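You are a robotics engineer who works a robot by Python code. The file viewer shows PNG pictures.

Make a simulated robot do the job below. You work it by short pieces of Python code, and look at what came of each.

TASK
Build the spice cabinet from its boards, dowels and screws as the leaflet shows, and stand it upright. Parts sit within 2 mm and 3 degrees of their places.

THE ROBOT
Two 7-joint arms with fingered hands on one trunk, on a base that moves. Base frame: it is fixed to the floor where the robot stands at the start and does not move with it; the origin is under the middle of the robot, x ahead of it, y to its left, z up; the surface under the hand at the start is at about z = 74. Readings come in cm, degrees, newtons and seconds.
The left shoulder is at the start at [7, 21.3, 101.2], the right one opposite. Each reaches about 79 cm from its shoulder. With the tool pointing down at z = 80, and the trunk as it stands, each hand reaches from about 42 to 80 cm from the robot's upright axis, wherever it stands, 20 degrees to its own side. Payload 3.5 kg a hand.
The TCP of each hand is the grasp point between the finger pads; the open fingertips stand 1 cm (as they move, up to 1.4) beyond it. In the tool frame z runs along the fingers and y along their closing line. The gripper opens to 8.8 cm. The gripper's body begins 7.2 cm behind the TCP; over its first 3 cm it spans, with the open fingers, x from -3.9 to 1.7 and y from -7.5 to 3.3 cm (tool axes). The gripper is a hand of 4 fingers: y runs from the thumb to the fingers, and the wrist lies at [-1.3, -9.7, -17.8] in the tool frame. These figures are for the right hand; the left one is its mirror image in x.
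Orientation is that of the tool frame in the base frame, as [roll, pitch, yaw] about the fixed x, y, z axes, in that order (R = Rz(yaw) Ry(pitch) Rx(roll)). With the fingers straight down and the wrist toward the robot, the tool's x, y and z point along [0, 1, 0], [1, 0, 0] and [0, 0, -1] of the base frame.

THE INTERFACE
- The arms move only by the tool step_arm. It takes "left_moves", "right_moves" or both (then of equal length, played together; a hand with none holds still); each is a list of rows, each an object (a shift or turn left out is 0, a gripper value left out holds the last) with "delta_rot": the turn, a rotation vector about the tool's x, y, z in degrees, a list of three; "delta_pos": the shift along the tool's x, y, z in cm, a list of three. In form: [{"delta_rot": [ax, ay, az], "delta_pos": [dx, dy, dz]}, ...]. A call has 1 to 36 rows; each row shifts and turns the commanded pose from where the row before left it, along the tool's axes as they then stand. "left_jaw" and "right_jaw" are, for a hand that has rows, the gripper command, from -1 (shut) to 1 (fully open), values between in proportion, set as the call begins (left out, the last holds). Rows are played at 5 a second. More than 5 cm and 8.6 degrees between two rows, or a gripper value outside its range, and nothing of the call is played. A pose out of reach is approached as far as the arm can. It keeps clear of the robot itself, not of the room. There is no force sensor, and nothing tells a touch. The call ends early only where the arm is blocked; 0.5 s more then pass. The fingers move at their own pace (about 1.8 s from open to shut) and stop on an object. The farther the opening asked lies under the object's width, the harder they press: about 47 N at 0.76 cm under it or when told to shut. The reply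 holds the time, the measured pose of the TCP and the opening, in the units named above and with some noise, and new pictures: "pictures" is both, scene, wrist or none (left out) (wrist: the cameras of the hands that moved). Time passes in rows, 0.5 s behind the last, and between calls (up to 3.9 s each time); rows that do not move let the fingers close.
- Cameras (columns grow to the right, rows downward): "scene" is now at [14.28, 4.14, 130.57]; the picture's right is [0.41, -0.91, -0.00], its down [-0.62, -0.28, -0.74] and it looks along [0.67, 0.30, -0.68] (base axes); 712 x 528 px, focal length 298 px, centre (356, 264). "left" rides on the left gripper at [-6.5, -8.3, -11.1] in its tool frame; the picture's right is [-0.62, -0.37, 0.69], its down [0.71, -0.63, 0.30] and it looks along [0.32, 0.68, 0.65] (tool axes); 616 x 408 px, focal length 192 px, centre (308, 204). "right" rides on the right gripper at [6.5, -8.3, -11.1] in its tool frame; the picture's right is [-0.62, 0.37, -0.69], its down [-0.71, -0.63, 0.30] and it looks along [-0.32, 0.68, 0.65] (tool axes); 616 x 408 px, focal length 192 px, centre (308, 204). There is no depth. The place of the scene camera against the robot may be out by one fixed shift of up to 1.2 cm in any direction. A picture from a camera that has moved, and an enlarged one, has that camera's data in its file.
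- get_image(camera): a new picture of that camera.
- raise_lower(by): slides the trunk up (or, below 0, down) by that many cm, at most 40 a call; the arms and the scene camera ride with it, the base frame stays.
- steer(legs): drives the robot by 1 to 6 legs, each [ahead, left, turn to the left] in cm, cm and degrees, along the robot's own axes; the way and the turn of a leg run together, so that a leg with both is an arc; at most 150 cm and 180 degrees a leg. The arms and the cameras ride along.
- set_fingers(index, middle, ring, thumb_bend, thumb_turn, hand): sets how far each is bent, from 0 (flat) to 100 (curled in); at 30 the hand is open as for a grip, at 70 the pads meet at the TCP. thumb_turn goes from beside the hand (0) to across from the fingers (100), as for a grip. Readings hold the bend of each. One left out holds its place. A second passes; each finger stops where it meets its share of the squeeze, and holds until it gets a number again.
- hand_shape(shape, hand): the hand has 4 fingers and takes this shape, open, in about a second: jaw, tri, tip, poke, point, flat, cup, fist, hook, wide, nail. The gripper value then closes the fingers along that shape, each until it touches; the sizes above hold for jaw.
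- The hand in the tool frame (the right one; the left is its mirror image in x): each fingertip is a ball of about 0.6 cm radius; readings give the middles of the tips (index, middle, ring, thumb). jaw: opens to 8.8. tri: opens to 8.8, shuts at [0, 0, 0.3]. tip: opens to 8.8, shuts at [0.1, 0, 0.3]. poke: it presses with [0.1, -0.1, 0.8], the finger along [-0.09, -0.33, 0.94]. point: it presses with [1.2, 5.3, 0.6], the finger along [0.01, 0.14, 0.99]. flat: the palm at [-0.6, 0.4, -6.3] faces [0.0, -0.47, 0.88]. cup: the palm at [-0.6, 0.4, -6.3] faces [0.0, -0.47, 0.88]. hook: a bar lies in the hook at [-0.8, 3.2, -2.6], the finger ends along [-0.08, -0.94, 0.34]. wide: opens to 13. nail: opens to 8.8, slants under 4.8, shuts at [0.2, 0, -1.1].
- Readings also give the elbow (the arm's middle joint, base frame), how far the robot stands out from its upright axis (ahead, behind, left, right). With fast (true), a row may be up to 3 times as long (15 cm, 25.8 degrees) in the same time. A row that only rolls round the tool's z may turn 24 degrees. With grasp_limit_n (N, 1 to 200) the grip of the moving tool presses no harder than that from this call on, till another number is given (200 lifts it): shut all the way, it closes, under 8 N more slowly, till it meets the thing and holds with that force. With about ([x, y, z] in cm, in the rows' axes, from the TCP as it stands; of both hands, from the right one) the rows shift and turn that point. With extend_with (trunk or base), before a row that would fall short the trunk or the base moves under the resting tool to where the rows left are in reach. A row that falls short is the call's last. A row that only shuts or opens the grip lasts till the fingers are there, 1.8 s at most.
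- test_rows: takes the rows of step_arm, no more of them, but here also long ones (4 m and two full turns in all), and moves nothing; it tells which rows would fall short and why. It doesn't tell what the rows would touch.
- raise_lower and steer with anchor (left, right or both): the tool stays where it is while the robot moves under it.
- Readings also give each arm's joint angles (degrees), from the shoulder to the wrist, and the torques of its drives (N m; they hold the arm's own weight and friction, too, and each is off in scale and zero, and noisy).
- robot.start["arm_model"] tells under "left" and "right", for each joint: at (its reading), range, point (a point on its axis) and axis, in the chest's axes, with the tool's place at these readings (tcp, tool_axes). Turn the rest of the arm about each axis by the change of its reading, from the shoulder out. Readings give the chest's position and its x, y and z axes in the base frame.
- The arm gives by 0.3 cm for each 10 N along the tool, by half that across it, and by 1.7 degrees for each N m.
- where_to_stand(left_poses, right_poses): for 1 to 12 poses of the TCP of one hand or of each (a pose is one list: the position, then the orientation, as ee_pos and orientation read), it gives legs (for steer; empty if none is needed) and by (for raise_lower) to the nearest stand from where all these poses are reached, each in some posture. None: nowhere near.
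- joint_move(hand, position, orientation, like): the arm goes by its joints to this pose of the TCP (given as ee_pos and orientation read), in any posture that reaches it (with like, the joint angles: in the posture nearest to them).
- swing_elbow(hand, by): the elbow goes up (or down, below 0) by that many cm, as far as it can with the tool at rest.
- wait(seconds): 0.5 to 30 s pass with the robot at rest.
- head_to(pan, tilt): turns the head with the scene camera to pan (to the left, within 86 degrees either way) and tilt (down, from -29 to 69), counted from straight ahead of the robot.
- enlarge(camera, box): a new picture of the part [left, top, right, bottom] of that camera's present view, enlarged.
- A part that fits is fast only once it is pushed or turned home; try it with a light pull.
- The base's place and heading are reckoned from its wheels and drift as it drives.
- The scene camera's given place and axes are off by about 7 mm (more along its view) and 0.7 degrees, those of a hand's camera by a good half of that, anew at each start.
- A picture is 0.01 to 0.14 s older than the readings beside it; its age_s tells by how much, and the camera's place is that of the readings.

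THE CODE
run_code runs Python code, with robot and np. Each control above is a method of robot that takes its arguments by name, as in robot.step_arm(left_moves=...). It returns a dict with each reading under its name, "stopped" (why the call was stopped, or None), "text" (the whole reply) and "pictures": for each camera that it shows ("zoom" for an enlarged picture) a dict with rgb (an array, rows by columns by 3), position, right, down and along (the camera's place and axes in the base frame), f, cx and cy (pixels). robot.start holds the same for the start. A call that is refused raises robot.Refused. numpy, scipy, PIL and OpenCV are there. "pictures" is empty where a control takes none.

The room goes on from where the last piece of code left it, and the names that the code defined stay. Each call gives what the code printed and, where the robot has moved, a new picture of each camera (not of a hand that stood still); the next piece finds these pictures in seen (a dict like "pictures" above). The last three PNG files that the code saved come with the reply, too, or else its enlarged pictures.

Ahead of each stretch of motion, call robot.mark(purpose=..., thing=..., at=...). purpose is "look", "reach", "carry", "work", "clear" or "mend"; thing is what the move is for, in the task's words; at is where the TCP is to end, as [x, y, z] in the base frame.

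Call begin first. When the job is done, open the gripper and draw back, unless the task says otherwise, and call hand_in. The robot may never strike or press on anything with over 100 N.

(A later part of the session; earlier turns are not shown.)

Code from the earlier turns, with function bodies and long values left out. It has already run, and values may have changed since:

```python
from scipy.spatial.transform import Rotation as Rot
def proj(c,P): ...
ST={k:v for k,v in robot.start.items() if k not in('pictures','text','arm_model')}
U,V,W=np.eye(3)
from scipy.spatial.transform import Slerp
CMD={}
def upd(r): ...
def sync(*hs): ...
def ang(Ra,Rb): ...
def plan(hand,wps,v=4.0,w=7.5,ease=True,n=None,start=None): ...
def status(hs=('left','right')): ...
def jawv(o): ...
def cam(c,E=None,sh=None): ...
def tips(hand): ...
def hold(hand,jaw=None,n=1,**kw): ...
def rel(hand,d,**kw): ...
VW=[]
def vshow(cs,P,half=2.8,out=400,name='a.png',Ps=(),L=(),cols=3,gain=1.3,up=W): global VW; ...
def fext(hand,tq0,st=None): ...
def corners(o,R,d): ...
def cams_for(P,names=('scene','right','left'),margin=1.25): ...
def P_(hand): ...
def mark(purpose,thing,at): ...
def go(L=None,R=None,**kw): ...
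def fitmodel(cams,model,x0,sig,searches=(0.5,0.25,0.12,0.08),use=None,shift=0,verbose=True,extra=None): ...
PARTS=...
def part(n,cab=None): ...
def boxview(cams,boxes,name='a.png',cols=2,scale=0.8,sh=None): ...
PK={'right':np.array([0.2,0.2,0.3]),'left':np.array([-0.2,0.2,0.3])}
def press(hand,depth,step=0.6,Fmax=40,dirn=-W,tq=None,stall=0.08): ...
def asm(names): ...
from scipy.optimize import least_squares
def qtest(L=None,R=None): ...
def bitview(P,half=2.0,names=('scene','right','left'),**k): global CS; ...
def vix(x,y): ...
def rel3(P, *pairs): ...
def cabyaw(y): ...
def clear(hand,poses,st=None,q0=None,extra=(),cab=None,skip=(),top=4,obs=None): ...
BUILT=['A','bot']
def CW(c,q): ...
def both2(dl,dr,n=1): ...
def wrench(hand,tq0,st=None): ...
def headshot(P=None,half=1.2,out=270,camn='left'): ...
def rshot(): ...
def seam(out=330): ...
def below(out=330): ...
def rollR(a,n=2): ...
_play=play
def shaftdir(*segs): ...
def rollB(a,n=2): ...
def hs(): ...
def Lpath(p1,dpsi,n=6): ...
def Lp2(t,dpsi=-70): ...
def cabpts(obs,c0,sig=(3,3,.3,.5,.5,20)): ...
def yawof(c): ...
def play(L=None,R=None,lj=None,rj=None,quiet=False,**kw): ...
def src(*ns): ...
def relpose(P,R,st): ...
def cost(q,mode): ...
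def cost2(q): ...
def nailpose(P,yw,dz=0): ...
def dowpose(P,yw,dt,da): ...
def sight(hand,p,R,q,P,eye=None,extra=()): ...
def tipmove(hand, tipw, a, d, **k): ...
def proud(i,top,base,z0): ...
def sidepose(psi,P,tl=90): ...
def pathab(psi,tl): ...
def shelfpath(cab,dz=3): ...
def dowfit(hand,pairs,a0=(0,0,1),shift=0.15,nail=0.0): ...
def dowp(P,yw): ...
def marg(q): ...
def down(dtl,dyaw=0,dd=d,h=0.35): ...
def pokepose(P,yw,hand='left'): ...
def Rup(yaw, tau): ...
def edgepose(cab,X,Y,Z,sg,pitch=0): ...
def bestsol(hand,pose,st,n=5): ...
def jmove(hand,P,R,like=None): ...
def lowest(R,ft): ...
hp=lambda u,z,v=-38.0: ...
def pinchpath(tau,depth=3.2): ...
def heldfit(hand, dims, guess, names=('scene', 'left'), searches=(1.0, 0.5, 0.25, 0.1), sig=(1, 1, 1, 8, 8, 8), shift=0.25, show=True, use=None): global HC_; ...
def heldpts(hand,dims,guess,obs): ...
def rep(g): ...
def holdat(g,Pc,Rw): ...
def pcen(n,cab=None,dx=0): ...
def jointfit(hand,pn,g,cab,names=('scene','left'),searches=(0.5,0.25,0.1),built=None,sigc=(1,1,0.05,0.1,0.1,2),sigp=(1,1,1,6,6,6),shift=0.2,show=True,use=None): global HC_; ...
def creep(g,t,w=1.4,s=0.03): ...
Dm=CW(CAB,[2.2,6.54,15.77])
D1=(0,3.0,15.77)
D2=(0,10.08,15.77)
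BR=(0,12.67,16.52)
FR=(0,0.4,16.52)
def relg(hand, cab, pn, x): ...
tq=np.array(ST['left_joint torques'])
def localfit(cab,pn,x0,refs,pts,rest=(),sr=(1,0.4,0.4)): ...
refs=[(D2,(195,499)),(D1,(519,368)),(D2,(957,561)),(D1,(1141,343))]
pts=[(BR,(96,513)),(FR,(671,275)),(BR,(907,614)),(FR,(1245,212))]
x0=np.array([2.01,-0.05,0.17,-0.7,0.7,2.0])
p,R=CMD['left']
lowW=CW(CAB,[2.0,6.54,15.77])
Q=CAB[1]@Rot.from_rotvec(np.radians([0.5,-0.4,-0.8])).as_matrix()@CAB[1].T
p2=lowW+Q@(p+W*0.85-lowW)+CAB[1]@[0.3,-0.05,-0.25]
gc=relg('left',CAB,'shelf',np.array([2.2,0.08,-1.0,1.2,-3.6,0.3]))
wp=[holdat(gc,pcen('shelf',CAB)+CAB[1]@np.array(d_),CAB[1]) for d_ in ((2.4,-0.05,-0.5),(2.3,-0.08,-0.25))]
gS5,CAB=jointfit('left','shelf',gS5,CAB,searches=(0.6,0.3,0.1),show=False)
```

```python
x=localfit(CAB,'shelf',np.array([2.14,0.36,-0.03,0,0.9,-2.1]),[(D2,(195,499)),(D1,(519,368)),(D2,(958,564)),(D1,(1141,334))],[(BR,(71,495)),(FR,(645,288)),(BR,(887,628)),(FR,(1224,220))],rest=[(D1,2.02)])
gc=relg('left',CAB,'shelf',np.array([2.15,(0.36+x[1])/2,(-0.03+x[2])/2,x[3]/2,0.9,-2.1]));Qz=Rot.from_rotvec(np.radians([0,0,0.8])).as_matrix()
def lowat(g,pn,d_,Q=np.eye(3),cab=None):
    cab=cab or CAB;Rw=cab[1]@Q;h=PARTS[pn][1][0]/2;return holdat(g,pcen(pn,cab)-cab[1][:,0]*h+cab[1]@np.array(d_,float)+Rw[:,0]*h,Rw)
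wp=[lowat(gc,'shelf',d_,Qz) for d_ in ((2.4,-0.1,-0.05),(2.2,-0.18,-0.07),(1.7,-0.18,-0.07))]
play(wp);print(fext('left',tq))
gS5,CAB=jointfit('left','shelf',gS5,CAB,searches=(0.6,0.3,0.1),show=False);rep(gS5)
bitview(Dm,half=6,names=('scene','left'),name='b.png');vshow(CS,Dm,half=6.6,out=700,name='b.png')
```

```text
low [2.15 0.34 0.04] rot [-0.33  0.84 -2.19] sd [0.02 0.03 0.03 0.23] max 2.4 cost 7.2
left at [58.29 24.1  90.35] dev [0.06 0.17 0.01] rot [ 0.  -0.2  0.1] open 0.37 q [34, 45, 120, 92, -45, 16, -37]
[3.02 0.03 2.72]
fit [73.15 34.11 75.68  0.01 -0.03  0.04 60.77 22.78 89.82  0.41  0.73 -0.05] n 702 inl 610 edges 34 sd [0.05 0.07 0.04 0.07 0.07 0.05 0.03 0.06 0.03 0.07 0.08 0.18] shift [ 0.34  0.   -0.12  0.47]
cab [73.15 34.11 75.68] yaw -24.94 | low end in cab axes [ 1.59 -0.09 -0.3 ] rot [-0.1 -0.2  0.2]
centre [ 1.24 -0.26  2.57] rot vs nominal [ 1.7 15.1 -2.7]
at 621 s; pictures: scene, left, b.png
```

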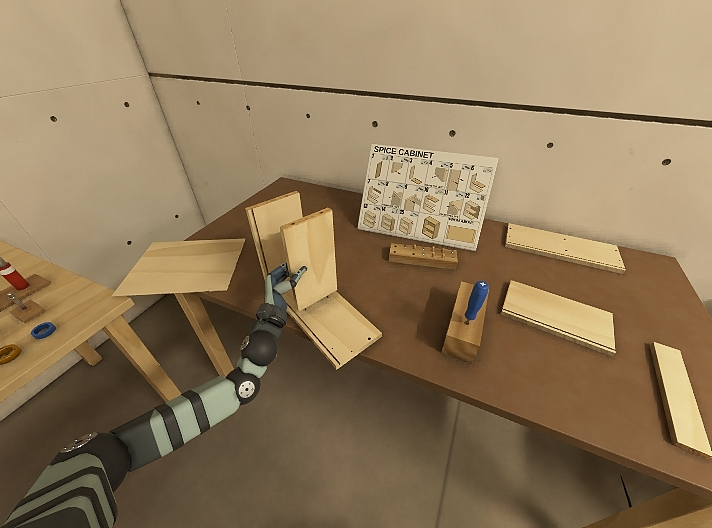

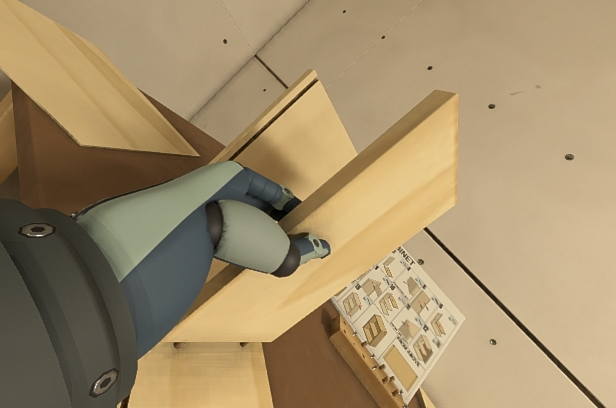

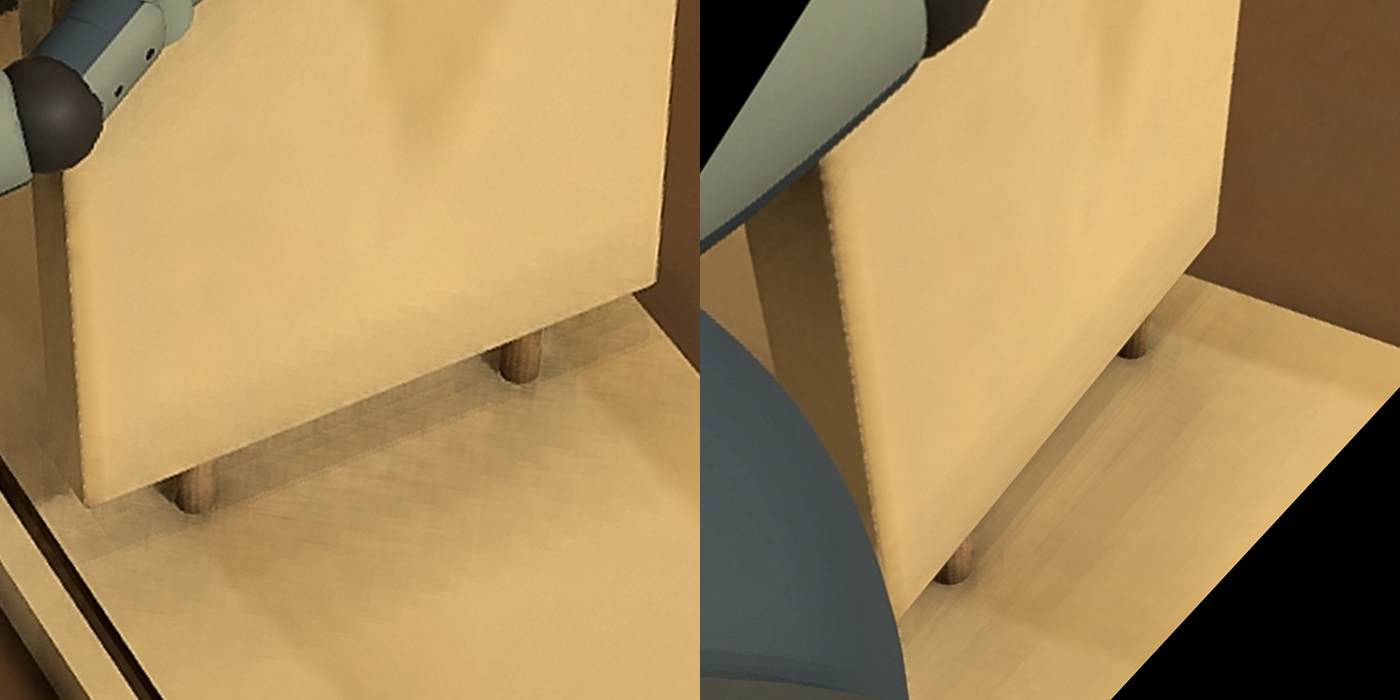

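```python
x=localfit(CAB,'shelf',np.array([1.7,-0.04,-0.1,0,-0.2,0.2]),[(D2,(195,499)),(D1,(519,368)),(D2,(953,568)),(D1,(1133,347))],[(BR,(86,509)),(FR,(658,282)),(FR,(1217,233))])
if x[0]<1.88 and abs(x[2])<0.2:
    for i in range(3):
        rel('left',-W*0.6,n=2,ease=False);F=fext('left',tq);print(F)
        if F[2]>24: break
    gS5,CAB=jointfit('left','shelf',gS5,CAB,searches=(0.6,0.3,0.1),show=False);rep(gS5)
    bitview(Dm,half=6,names=('scene','left'),name='b.png');vshow(CS,Dm,half=6.6,out=700,name='b.png')
```

```text
low [ 1.67 -0.05 -0.07] rot [-0.18 -0.2   0.14] sd [0.09 0.06 0.07 0.36] max 1.6 cost 4.8
left at [58.25 24.17 90.22] dev [0.02 0.24 0.48] rot [-0.1 -0.6  0.1] open 0.37 q [34, 44, 120, 91, -45, 15, -37]
[3.31 0.57 9.35]
left at [58.19 24.18 90.01] dev [-0.04  0.25  0.87] rot [ 0.  -1.   0.2] open 0.37 q [34, 44, 120, 90, -46, 14, -37]
[ 0.13  1.35 14.87]
left at [58.12 24.28 89.74] dev [-0.11  0.35  1.2 ] rot [-0.  -1.4  0.1] open 0.37 q [34, 43, 120, 89, -46, 13, -37]
[ 1.57  1.3  20.17]
fit [73.19 34.01 75.68 -0.04 -0.01 -0.05 60.74 22.75 89.45 -0.14  0.84 -0.08] n 701 inl 634 edges 32 sd [0.05 0.07 0.04 0.07 0.07 0.05 0.03 0.06 0.03 0.06 0.09 0.18] shift [ 0.27 -0.   -0.16  0.49]
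cab [73.19 34.01 75.68] yaw -24.99 | low end in cab axes [ 1.22 -0.1  -0.32] rot [-0.1 -0.3  0.6]
centre [ 1.11 -0.4   2.81] rot vs nominal [ 1.7 15.8 -3.2]
at 623 s; pictures: scene, left, b.png
```

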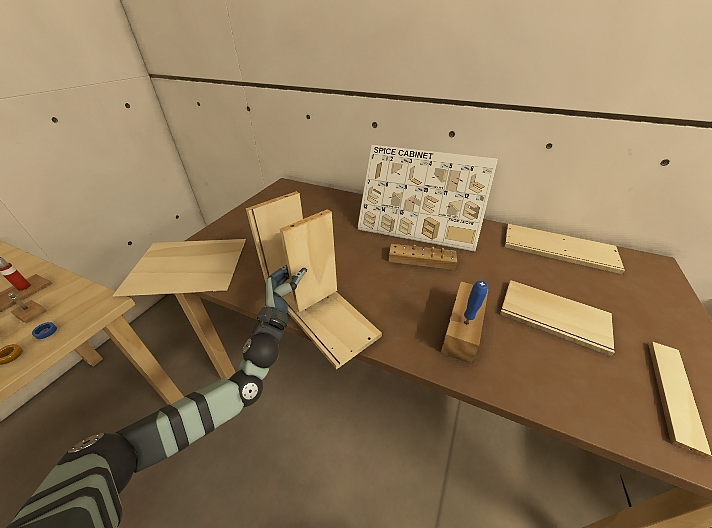

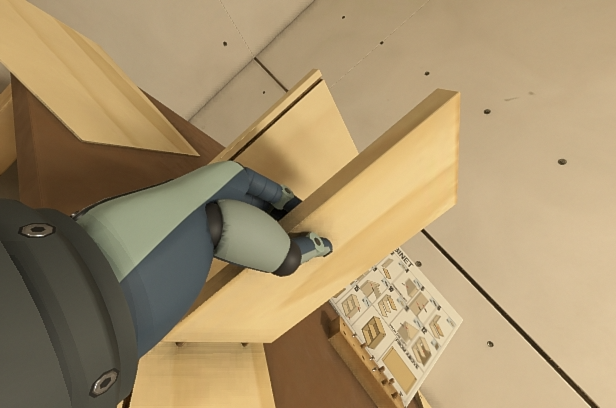

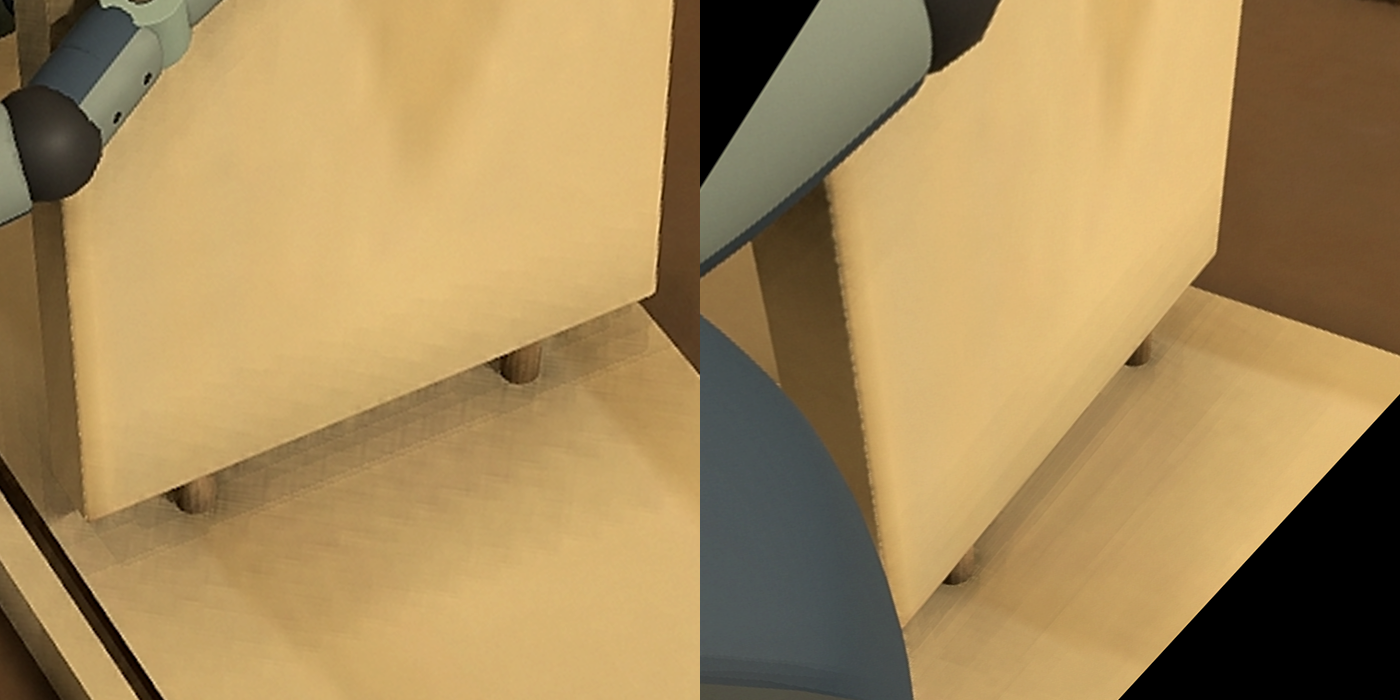

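```python
for i in range(3):
    rel('left',-W*0.65,n=2,ease=False);F=fext('left',tq);print(F)
    if F[2]>31: break
gS5,CAB=jointfit('left','shelf',gS5,CAB,searches=(0.6,0.3,0.1),show=False);rep(gS5)
bitview(Dm,half=6,names=('scene','left'),name='b.png');vshow(CS,Dm,half=6.6,out=700,name='b.png')
```

```text
left at [58.21 24.06 89.3 ] dev [-0.02  0.13  1.41] rot [ 0.2 -1.9  0.4] open 0.68 q [34, 43, 120, 88, -47, 12, -37]
[ 4.62  1.98 22.81]
left at [58.2  24.22 88.84] dev [-0.03  0.29  1.6 ] rot [ 0.3 -2.   0.4] open 0.62 q [34, 42, 119, 87, -48, 11, -36]
[ 4.68  0.96 25.75]
left at [58.18 24.19 88.39] dev [-0.05  0.26  1.8 ] rot [ 0.4 -2.2  0.5] open 0.45 q [34, 41, 119, 86, -48, 11, -36]
[ 5.52  1.49 27.37]
fit [73.26 33.71 75.64 -0.04 -0.05 -0.04 60.89 22.57 88.51  0.94 -1.19 -1.06] n 604 inl 486 edges 30 sd [0.05 0.09 0.04 0.06 0.07 0.05 0.04 0.07 0.04 0.09 0.13 0.22] shift [-0.03 -0.09 -0.27  0.31]
cab [73.26 33.71 75.64] yaw -25.02 | low end in cab axes [ 0.34 -0.42 -0.91] rot [-0.8 -2.3  1.8]
centre [ 0.76 -0.45  3.03] rot vs nominal [ 2.9 15.1 -2. ]
at 625 s; pictures: scene, left, b.png
```

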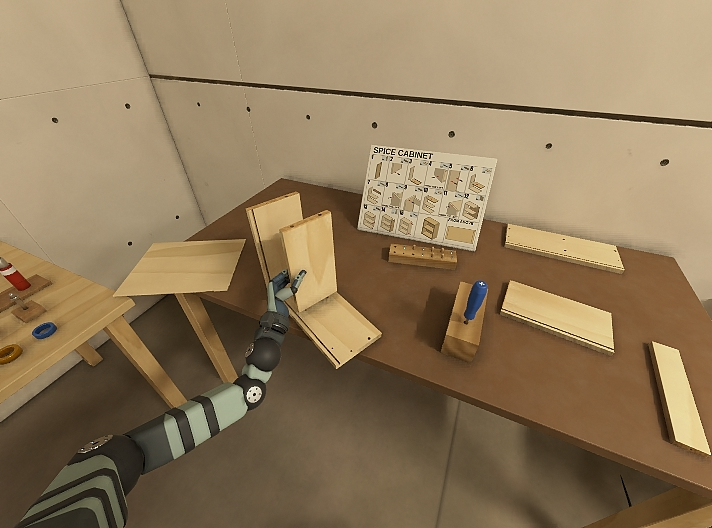

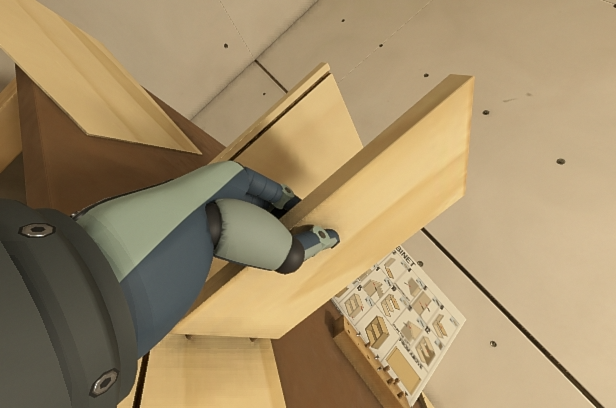

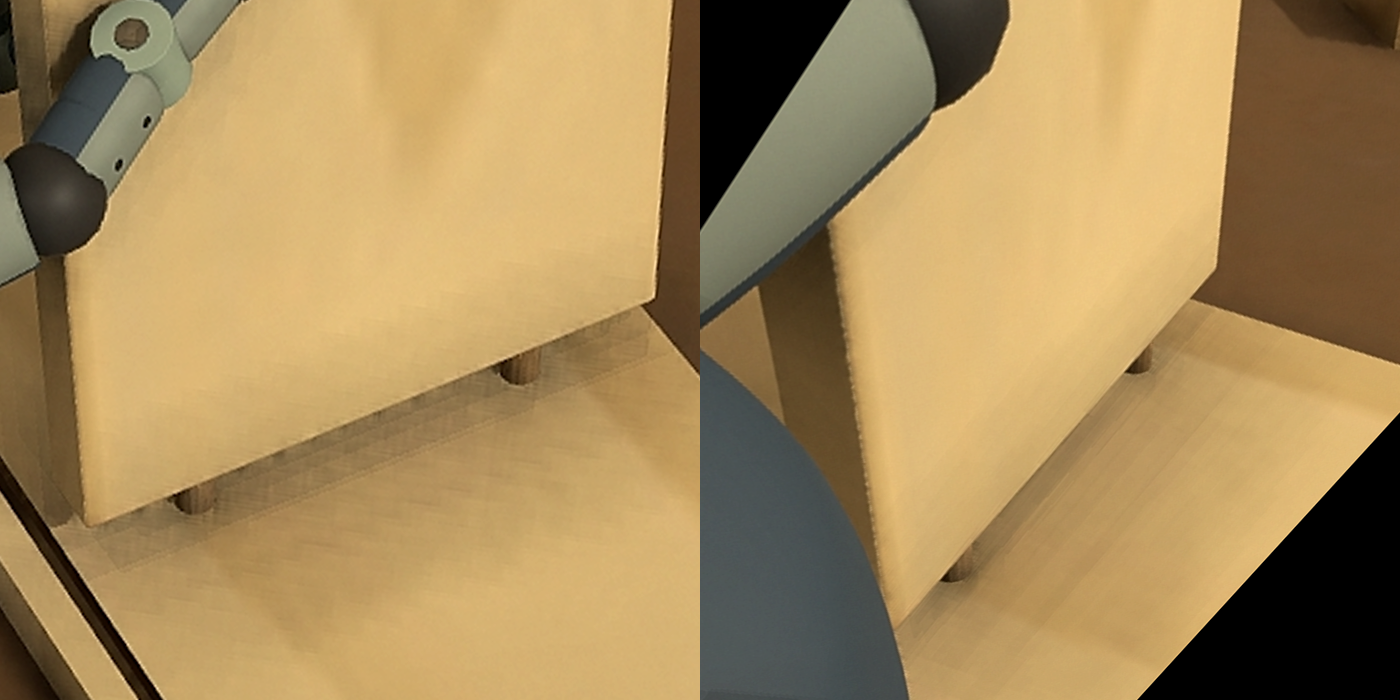

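```python
CAB=(np.array([73.3,33.8,75.66]),cabyaw(-25.0));Yc=CAB[1][:,1];Zc=CAB[1][:,2]
p,R=CMD['left'];mark('clear','shelf',p+Yc*6+W*2)
play([(p+W*1.0,R),(p+W*1.75,R)],quiet=True);hold('left',jawv(5.0),n=1,quiet=True);sync('left')
p,R=CMD['left'];top=CW(CAB,[26.1,6.54,15.77])
L0=plan('left',[p+Yc*5.5+W*0.5,(p+Yc*8+W*8,R)],v=3.5)
for yw in (-25,-10,5):
    tg=pokepose(top+W*1.5,yw);Lp_=plan('left',[(tg[0]+Yc*7+W*3,Slerp([0,1],Rot.from_matrix([R,tg[1]]))(0.65).as_matrix()),(tg[0]+W*2+Yc*1.5,tg[1]),tg],start=L0[-1],v=4,w=8);print(yw,len(Lp_),qtest(L0+Lp_+[(tg[0]-W*5,tg[1])]))
    clear('left',L0+Lp_,obs={'shelf':(part('shelf')[0]+W*1.1,)+part('shelf')[1:]})
```

```text
-25 17 (True, 'every row is in reach ')
left ikerr 0.0 [(-1.0, 'shelf', 'tcp', 0), (6.5, 'A', 'palm', 0), (7.6, 'table', 'palm', 0), (9.5, 'bot', 'hand', 0)] q [122, 40, 63, 62, 32, -37, -78]
-10 16 (True, 'every row is in reach ')
left ikerr 0.0 [(-1.0, 'shelf', 'tcp', 0), (6.5, 'A', 'palm', 0), (7.6, 'table', 'palm', 0), (9.5, 'bot', 'hand', 0)] q [122, 44, 70, 74, 40, -15, -69]
5 16 (True, 'every row is in reach ')
left ikerr 0.0 [(-1.0, 'shelf', 'tcp', 0), (6.5, 'A', 'palm', 0), (7.6, 'table', 'palm', 0), (9.5, 'bot', 'hand', 0)] q [123, 43, 71, 81, 47, 2, -55]
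at 628 s; pictures: scene, left
```

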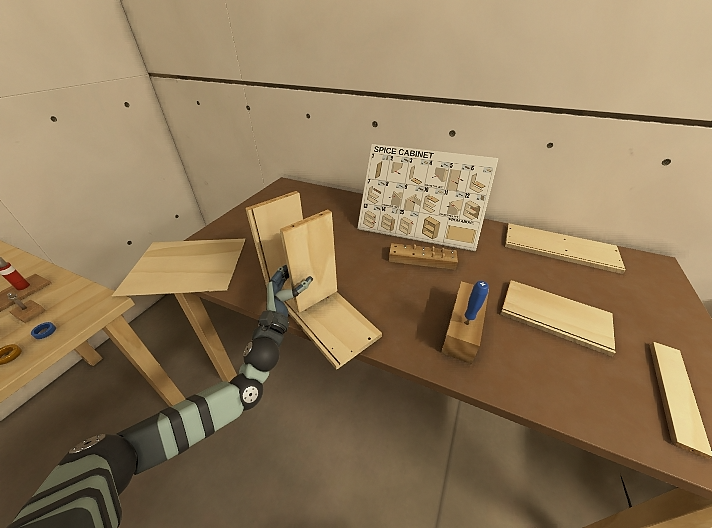

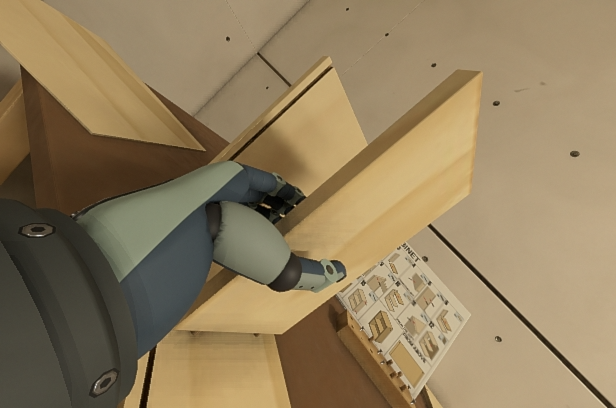

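```python
tg=pokepose(top+W*1.3,-22);Lp_=plan('left',[(tg[0]+Yc*7+W*3,Slerp([0,1],Rot.from_matrix([R,tg[1]]))(0.65).as_matrix()),(tg[0]+W*2+Yc*1.5,tg[1]),tg],start=L0[-1],v=4,w=8)
go(L0,quiet=True);mark('work','shelf',top);upd(robot.hand_shape(shape='poke',hand='left'));go(Lp_);print(tips('left')[0])
bitview(top+W*0.5,half=4.5,names=('scene','left'));vshow(CS,top+W*0.5,half=4.5,out=700,Ps=[tips('left')[0],top])
```

```text
left at [ 60.7   22.51 103.74] dev [ 0.18 -0.08 -0.12] rot [-0.1  0.4  0.1] open 0.0 q [108, 40, 96, 58, 57, -21, -95]
[ 60.82  22.28 103.49]
at 635 s; pictures: scene, left, a.png
```

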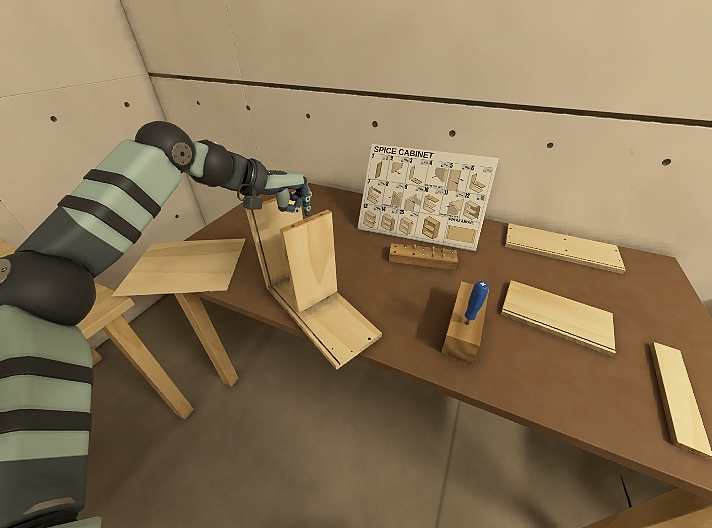

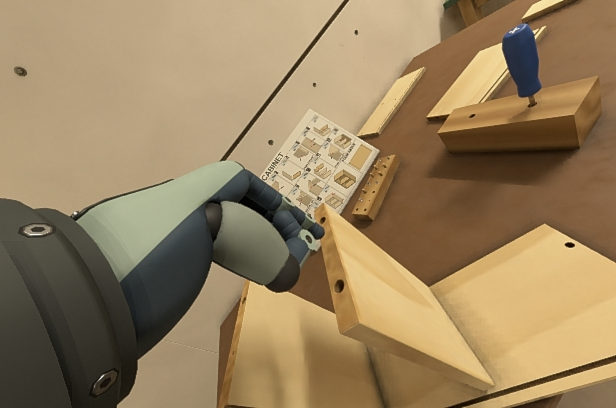

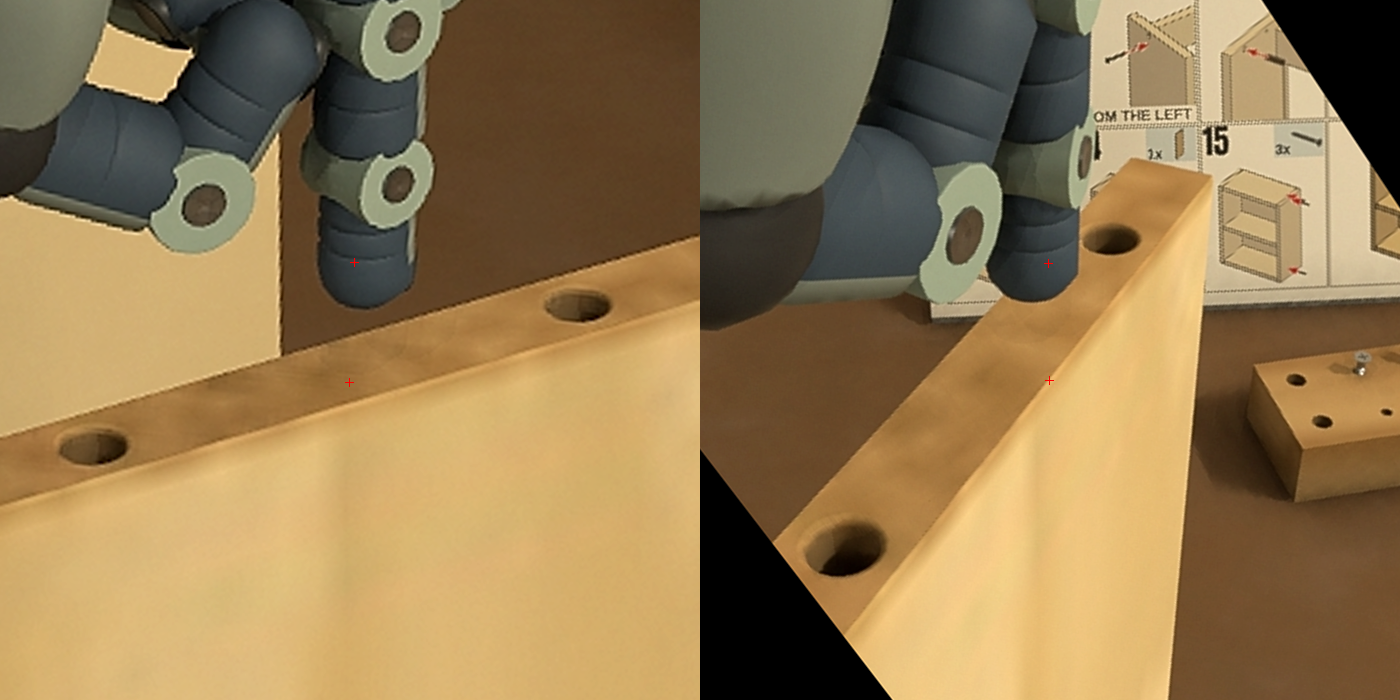

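```python
d=rel3(top,((366,261),(345,373)),((1033,257),(1005,362)))
rel('left',d+W*0.8,n=2,quiet=True);tq=np.array(ST['left_joint torques']);print(tips('left')[0])
press('left',3.6,step=0.9,Fmax=38,tq=tq);print(tips('left')[0]);status(['left'])
def gapview(q=(0.5,6.54,16.5),half=6.6,names=('scene','left'),out=700,name='a.png'):
    P=CW(CAB,q);bitview(P,half=half,names=names);vshow(CS,P,half=half,out=out,name=name)
gapview()
```

```text
rel [ 0.06  0.37 -1.81] res [ 0.01 -0.03 -0.    0.03]
[ 60.94  22.65 102.5 ]
  travel 0.43 F [-1.05  0.67  8.78] [-0.26, 0.19, 0.33]
  travel 0.47 F [ 0.57  0.45 18.38] [-0.26, 0.19, 0.33]
  travel 0.46 F [-0.16  1.34 27.52] [-0.06, 0.34, 0.41]
  travel 0.69 F [ 4.06  2.91 36.58] [-0.1, 0.07, 0.3]
[ 60.99  22.35 101.82]
left at [ 60.87  22.53 102.06] dev [ 0.28 -0.42  2.81] rot [-0.6 -2.5  0. ] open 0.0 q [103, 43, 99, 62, 53, -18, -95]
at 640 s; pictures: scene, left, a.png
```

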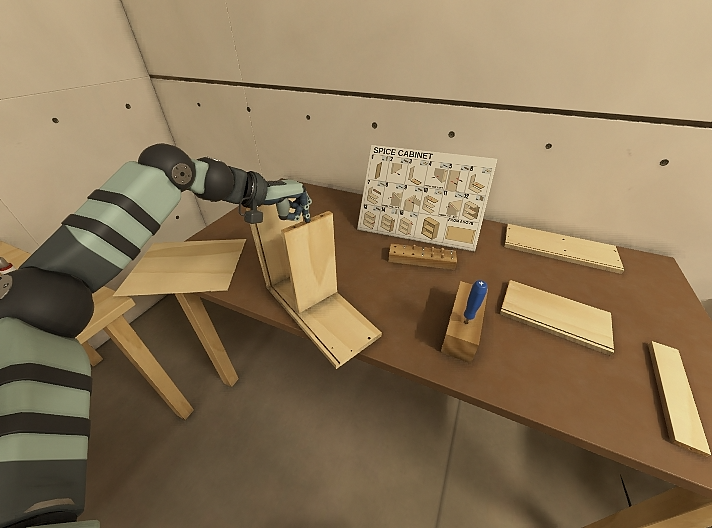

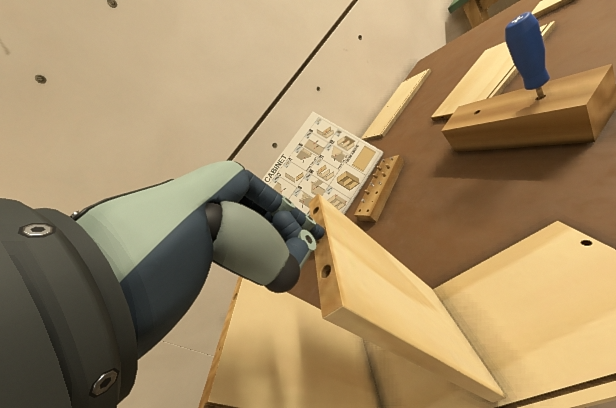

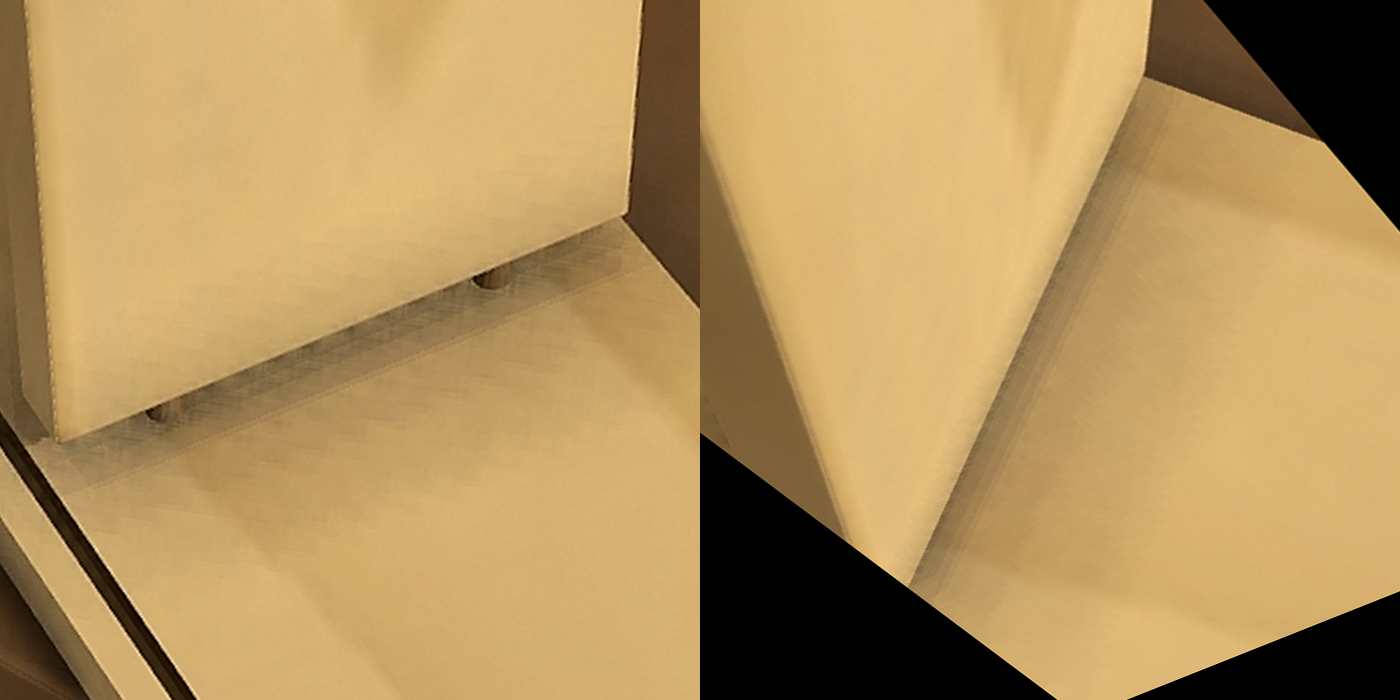

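```python
print((np.array(ST['left_joint torques'])-tq).round(1))
DEVMAX=[3,3.5]
def play(L=None,R=None,lj=None,rj=None,quiet=False,**kw):
    for k in [k for k in ST if 'out of reach' in k]: del ST[k]
    r=_play(L,R,lj,rj,quiet,**kw)
    bad=[k for k in r if 'out of reach' in k]
    for hd,x in (('left',L),('right',R)):
        if x is not None and (ang(P_(hd)[1],CMD[hd][1])>DEVMAX[1] or np.linalg.norm(P_(hd)[0]-CMD[hd][0])>DEVMAX[0]): bad.append(hd+' deviates')
    if bad:
        print('SHORT',[(k,r.get(k)) for k in bad]);status();sync(*set(k.split()[0] for k in bad));raise RuntimeError('short')
    return r
DEVMAX=[6,6.5]
for i in range(2):
    rel('left',-W*0.6+np.array([-0.05,0.06,0]),n=2,quiet=True);F=fext('left',tq);print(F,tips('left')[0],ST['left_fingertips'][0])
    if F[2]>46: break
status(['left']);gapview(names=('scene',))
```

```text
[-22.2  -1.1 -14.5   1.6   8.1   0.5  -0.4]
[ 0.93  3.14 41.76] [ 60.95  22.27 101.71] [-0.15, 0.38, 0.33]
[ 1.8   3.22 47.95] [ 60.94  22.38 101.52] [-0.09, 0.42, 0.41]
left at [ 60.48  22.69 101.73] dev [-0.01 -0.38  3.68] rot [-0.8 -3.5  0.1] open 0.0 q [102, 45, 99, 64, 52, -18, -95]
at 641 s; pictures: scene, a.png
```

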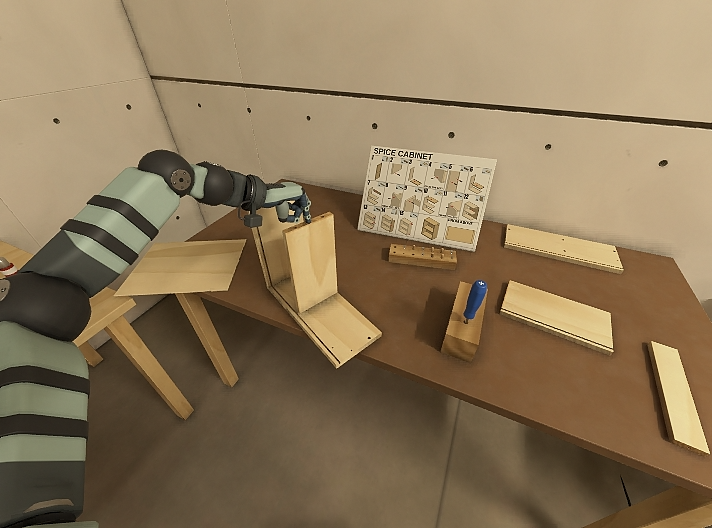

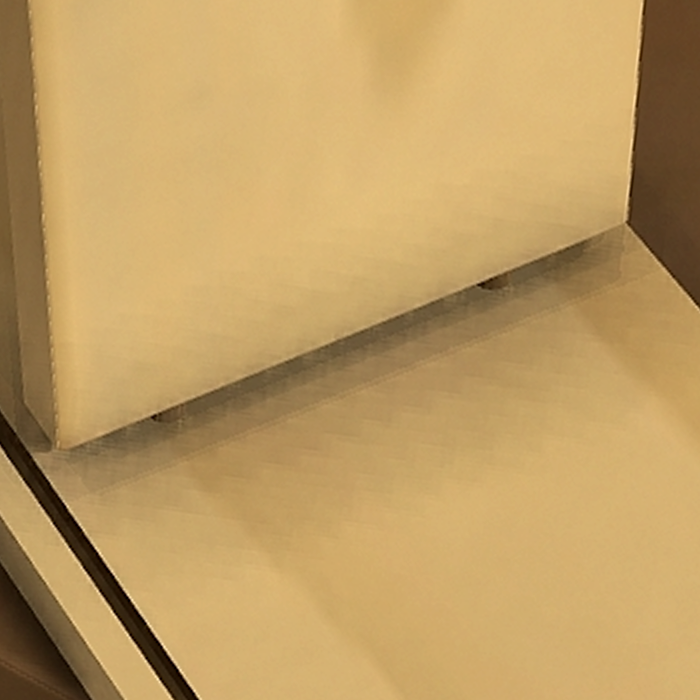

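```python
def topspot(Y,X): return CW(CAB,[X,Y,15.77])
bc=np.array([60.94,22.62,0])  # ball over the middle, in arm coordinates, unloaded
def overY(Y,zb): R=CMD['left'][1];return (bc+Yc*(Y-6.54)+W*zb-R@PK['left'],R)
p,R=CMD['left'];a_=overY(6.54,102.6);b_=overY(11.45,102.7);c_=overY(11.45,102.15)
go(plan('left',[a_,b_,c_],v=1.8));print(tips('left')[0]);tq=np.array(ST['left_joint torques'])
P=topspot(11,25.7);bitview(P,half=3,names=('scene','left'))
```

```text
left at [ 56.46  24.89 102.37] dev [ 0.15 -0.12  0.02] rot [-0.1  0.3  0.3] open 0.0 q [105, 51, 100, 71, 59, -19, -94]
[ 56.44  24.65 102.07]
at 644 s; pictures: scene, left, a.png
```

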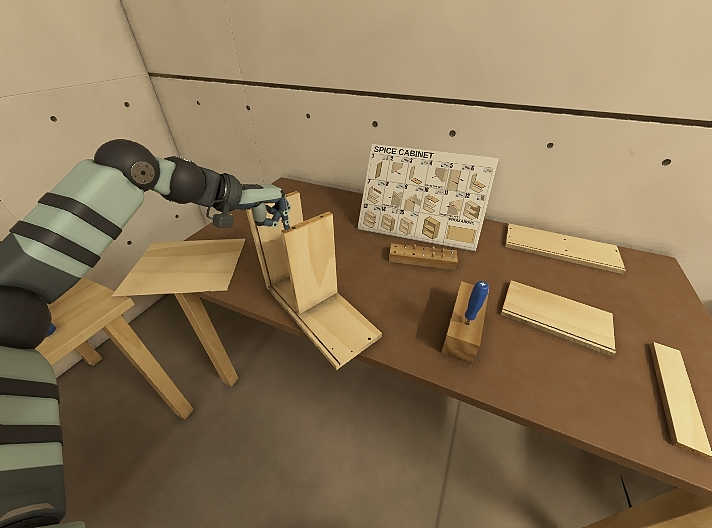

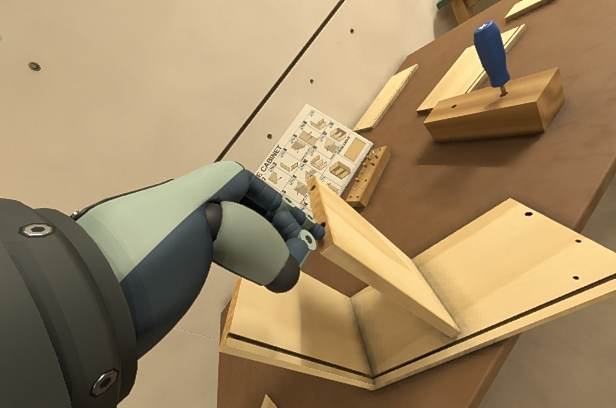

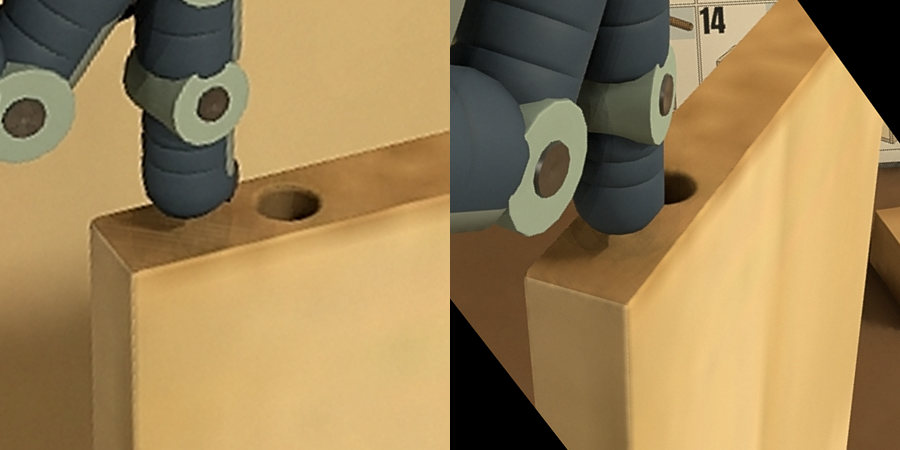

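```python
def press2(hand,steps,Fmax,tq,comp=(0,0.1,0)):
    for s in steps:
        rel(hand,(-W+np.array(comp))*s,n=2,quiet=True);F=fext(hand,tq);print('  F',F.round(1),'tip',tips(hand)[0],ST[hand+'_fingertips'][0])
        if F[2]>Fmax: break
press2('left',[1.3,1.0,0.8,0.6,0.5],39,tq);status(['left']);gapview()
```

```text
F [ 0.  -0.8 10.9] tip [ 56.28  24.5  101.83] [-0.23, -0.03, 0.17]
  F [-2.4 -0.  23.3] tip [ 56.42  24.52 101.62] [-0.18, 0.11, 0.32]
  F [-3.3  1.4 32.6] tip [ 56.47  24.64 101.75] [-0.07, 0.35, 0.24]
  F [-3.8  1.5 42. ] tip [ 56.49  24.64 101.79] [-0.07, 0.35, 0.24]
left at [ 56.14  24.87 101.87] dev [-0.17 -0.5   3.22] rot [-0.7 -2.8  0. ] open 0.0 q [102, 53, 101, 74, 54, -18, -94]
at 647 s; pictures: scene, left, a.png
```

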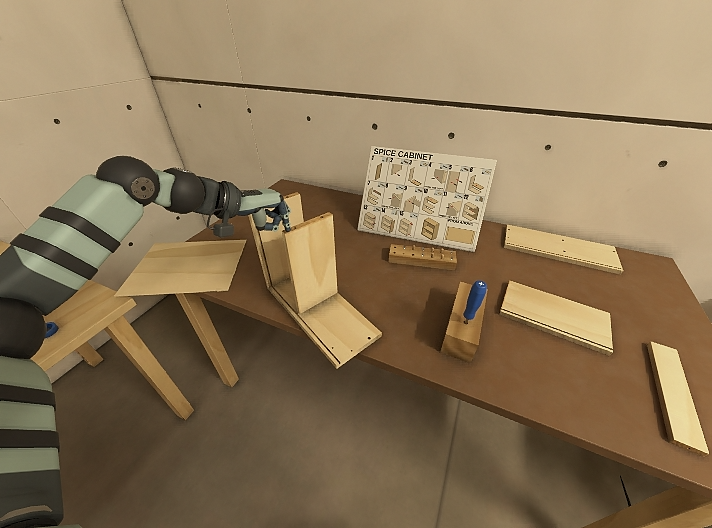

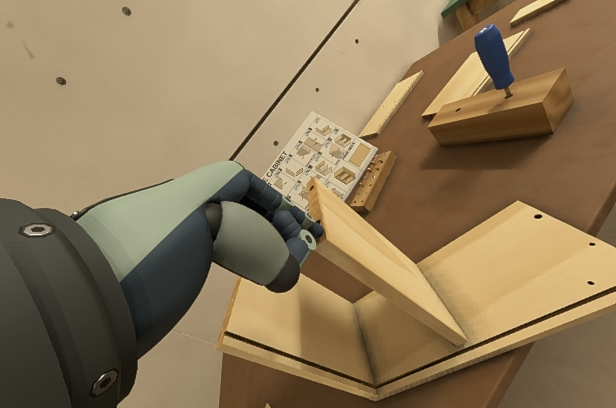

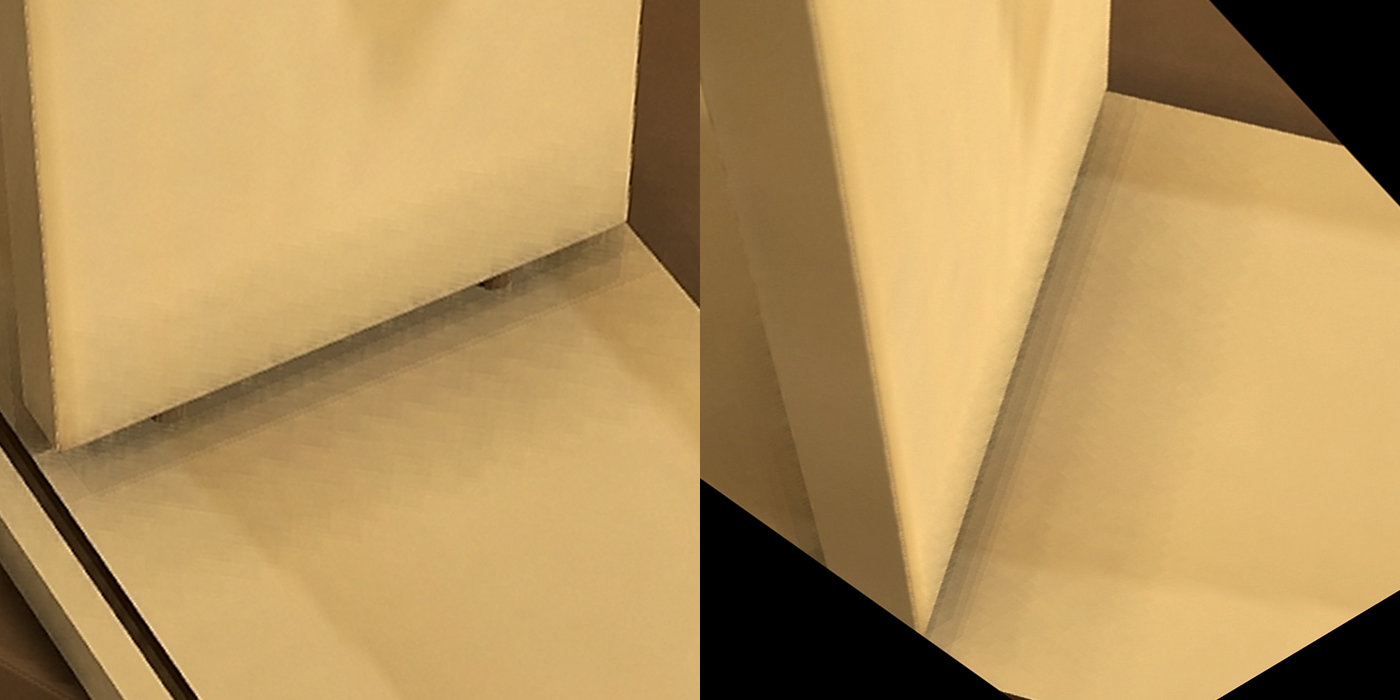

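```python
def gapfit(cab=None,cn=('scene',),dx0=0.6,pn='shelf',show=False):
    cab=cab or CAB;ma_=asm(BUILT);ma_.R0=cab[1]
    def model(x):
        bs=ma_(x[:6]);o,R,d=part(pn,(x[:3],Rot.from_rotvec(np.radians(x[3:6])).as_matrix()@cab[1]));low=o+R@[0,d[1]/2,d[2]/2];Q=R@Rot.from_rotvec(np.radians(x[7:10])).as_matrix()@R.T
        return bs+[(low+R[:,0]*x[6]+Q@(o-low),Q@R,d)]
    x0=np.r_[cab[0],0,0,0,dx0,0,0,0];cs=cams_for(np.vstack([corners(*b) for b in model(x0)]),cn,margin=1.05)
    x=fitmodel(cs,model,x0,[1,1,.3,.3,.3,1,0.5,0.1,1,1],(0.4,0.2,0.1,0.07),shift=0.2 if len(cs)>1 else 0,verbose=False);print('gap %.2f'%x[6],'tilt',x[8:10],'cab',x[:3],x[3:6])
    if show: boxview(cs,model(x),cols=2,scale=1)
    return x
x=gapfit(show=True)
P=CW(CAB,[0.4,12.2,15.8]);bitview(P,half=2.5,names=('scene','left'));vshow(CS,P,half=2.5,out=700,name='b.png')
```

```text
gap 0.64 tilt [ 0.39 -0.07] cab [73.28 33.78 75.76] [-0.03  0.05  0.03]
at 647 s; pictures: a.png, b.png
```

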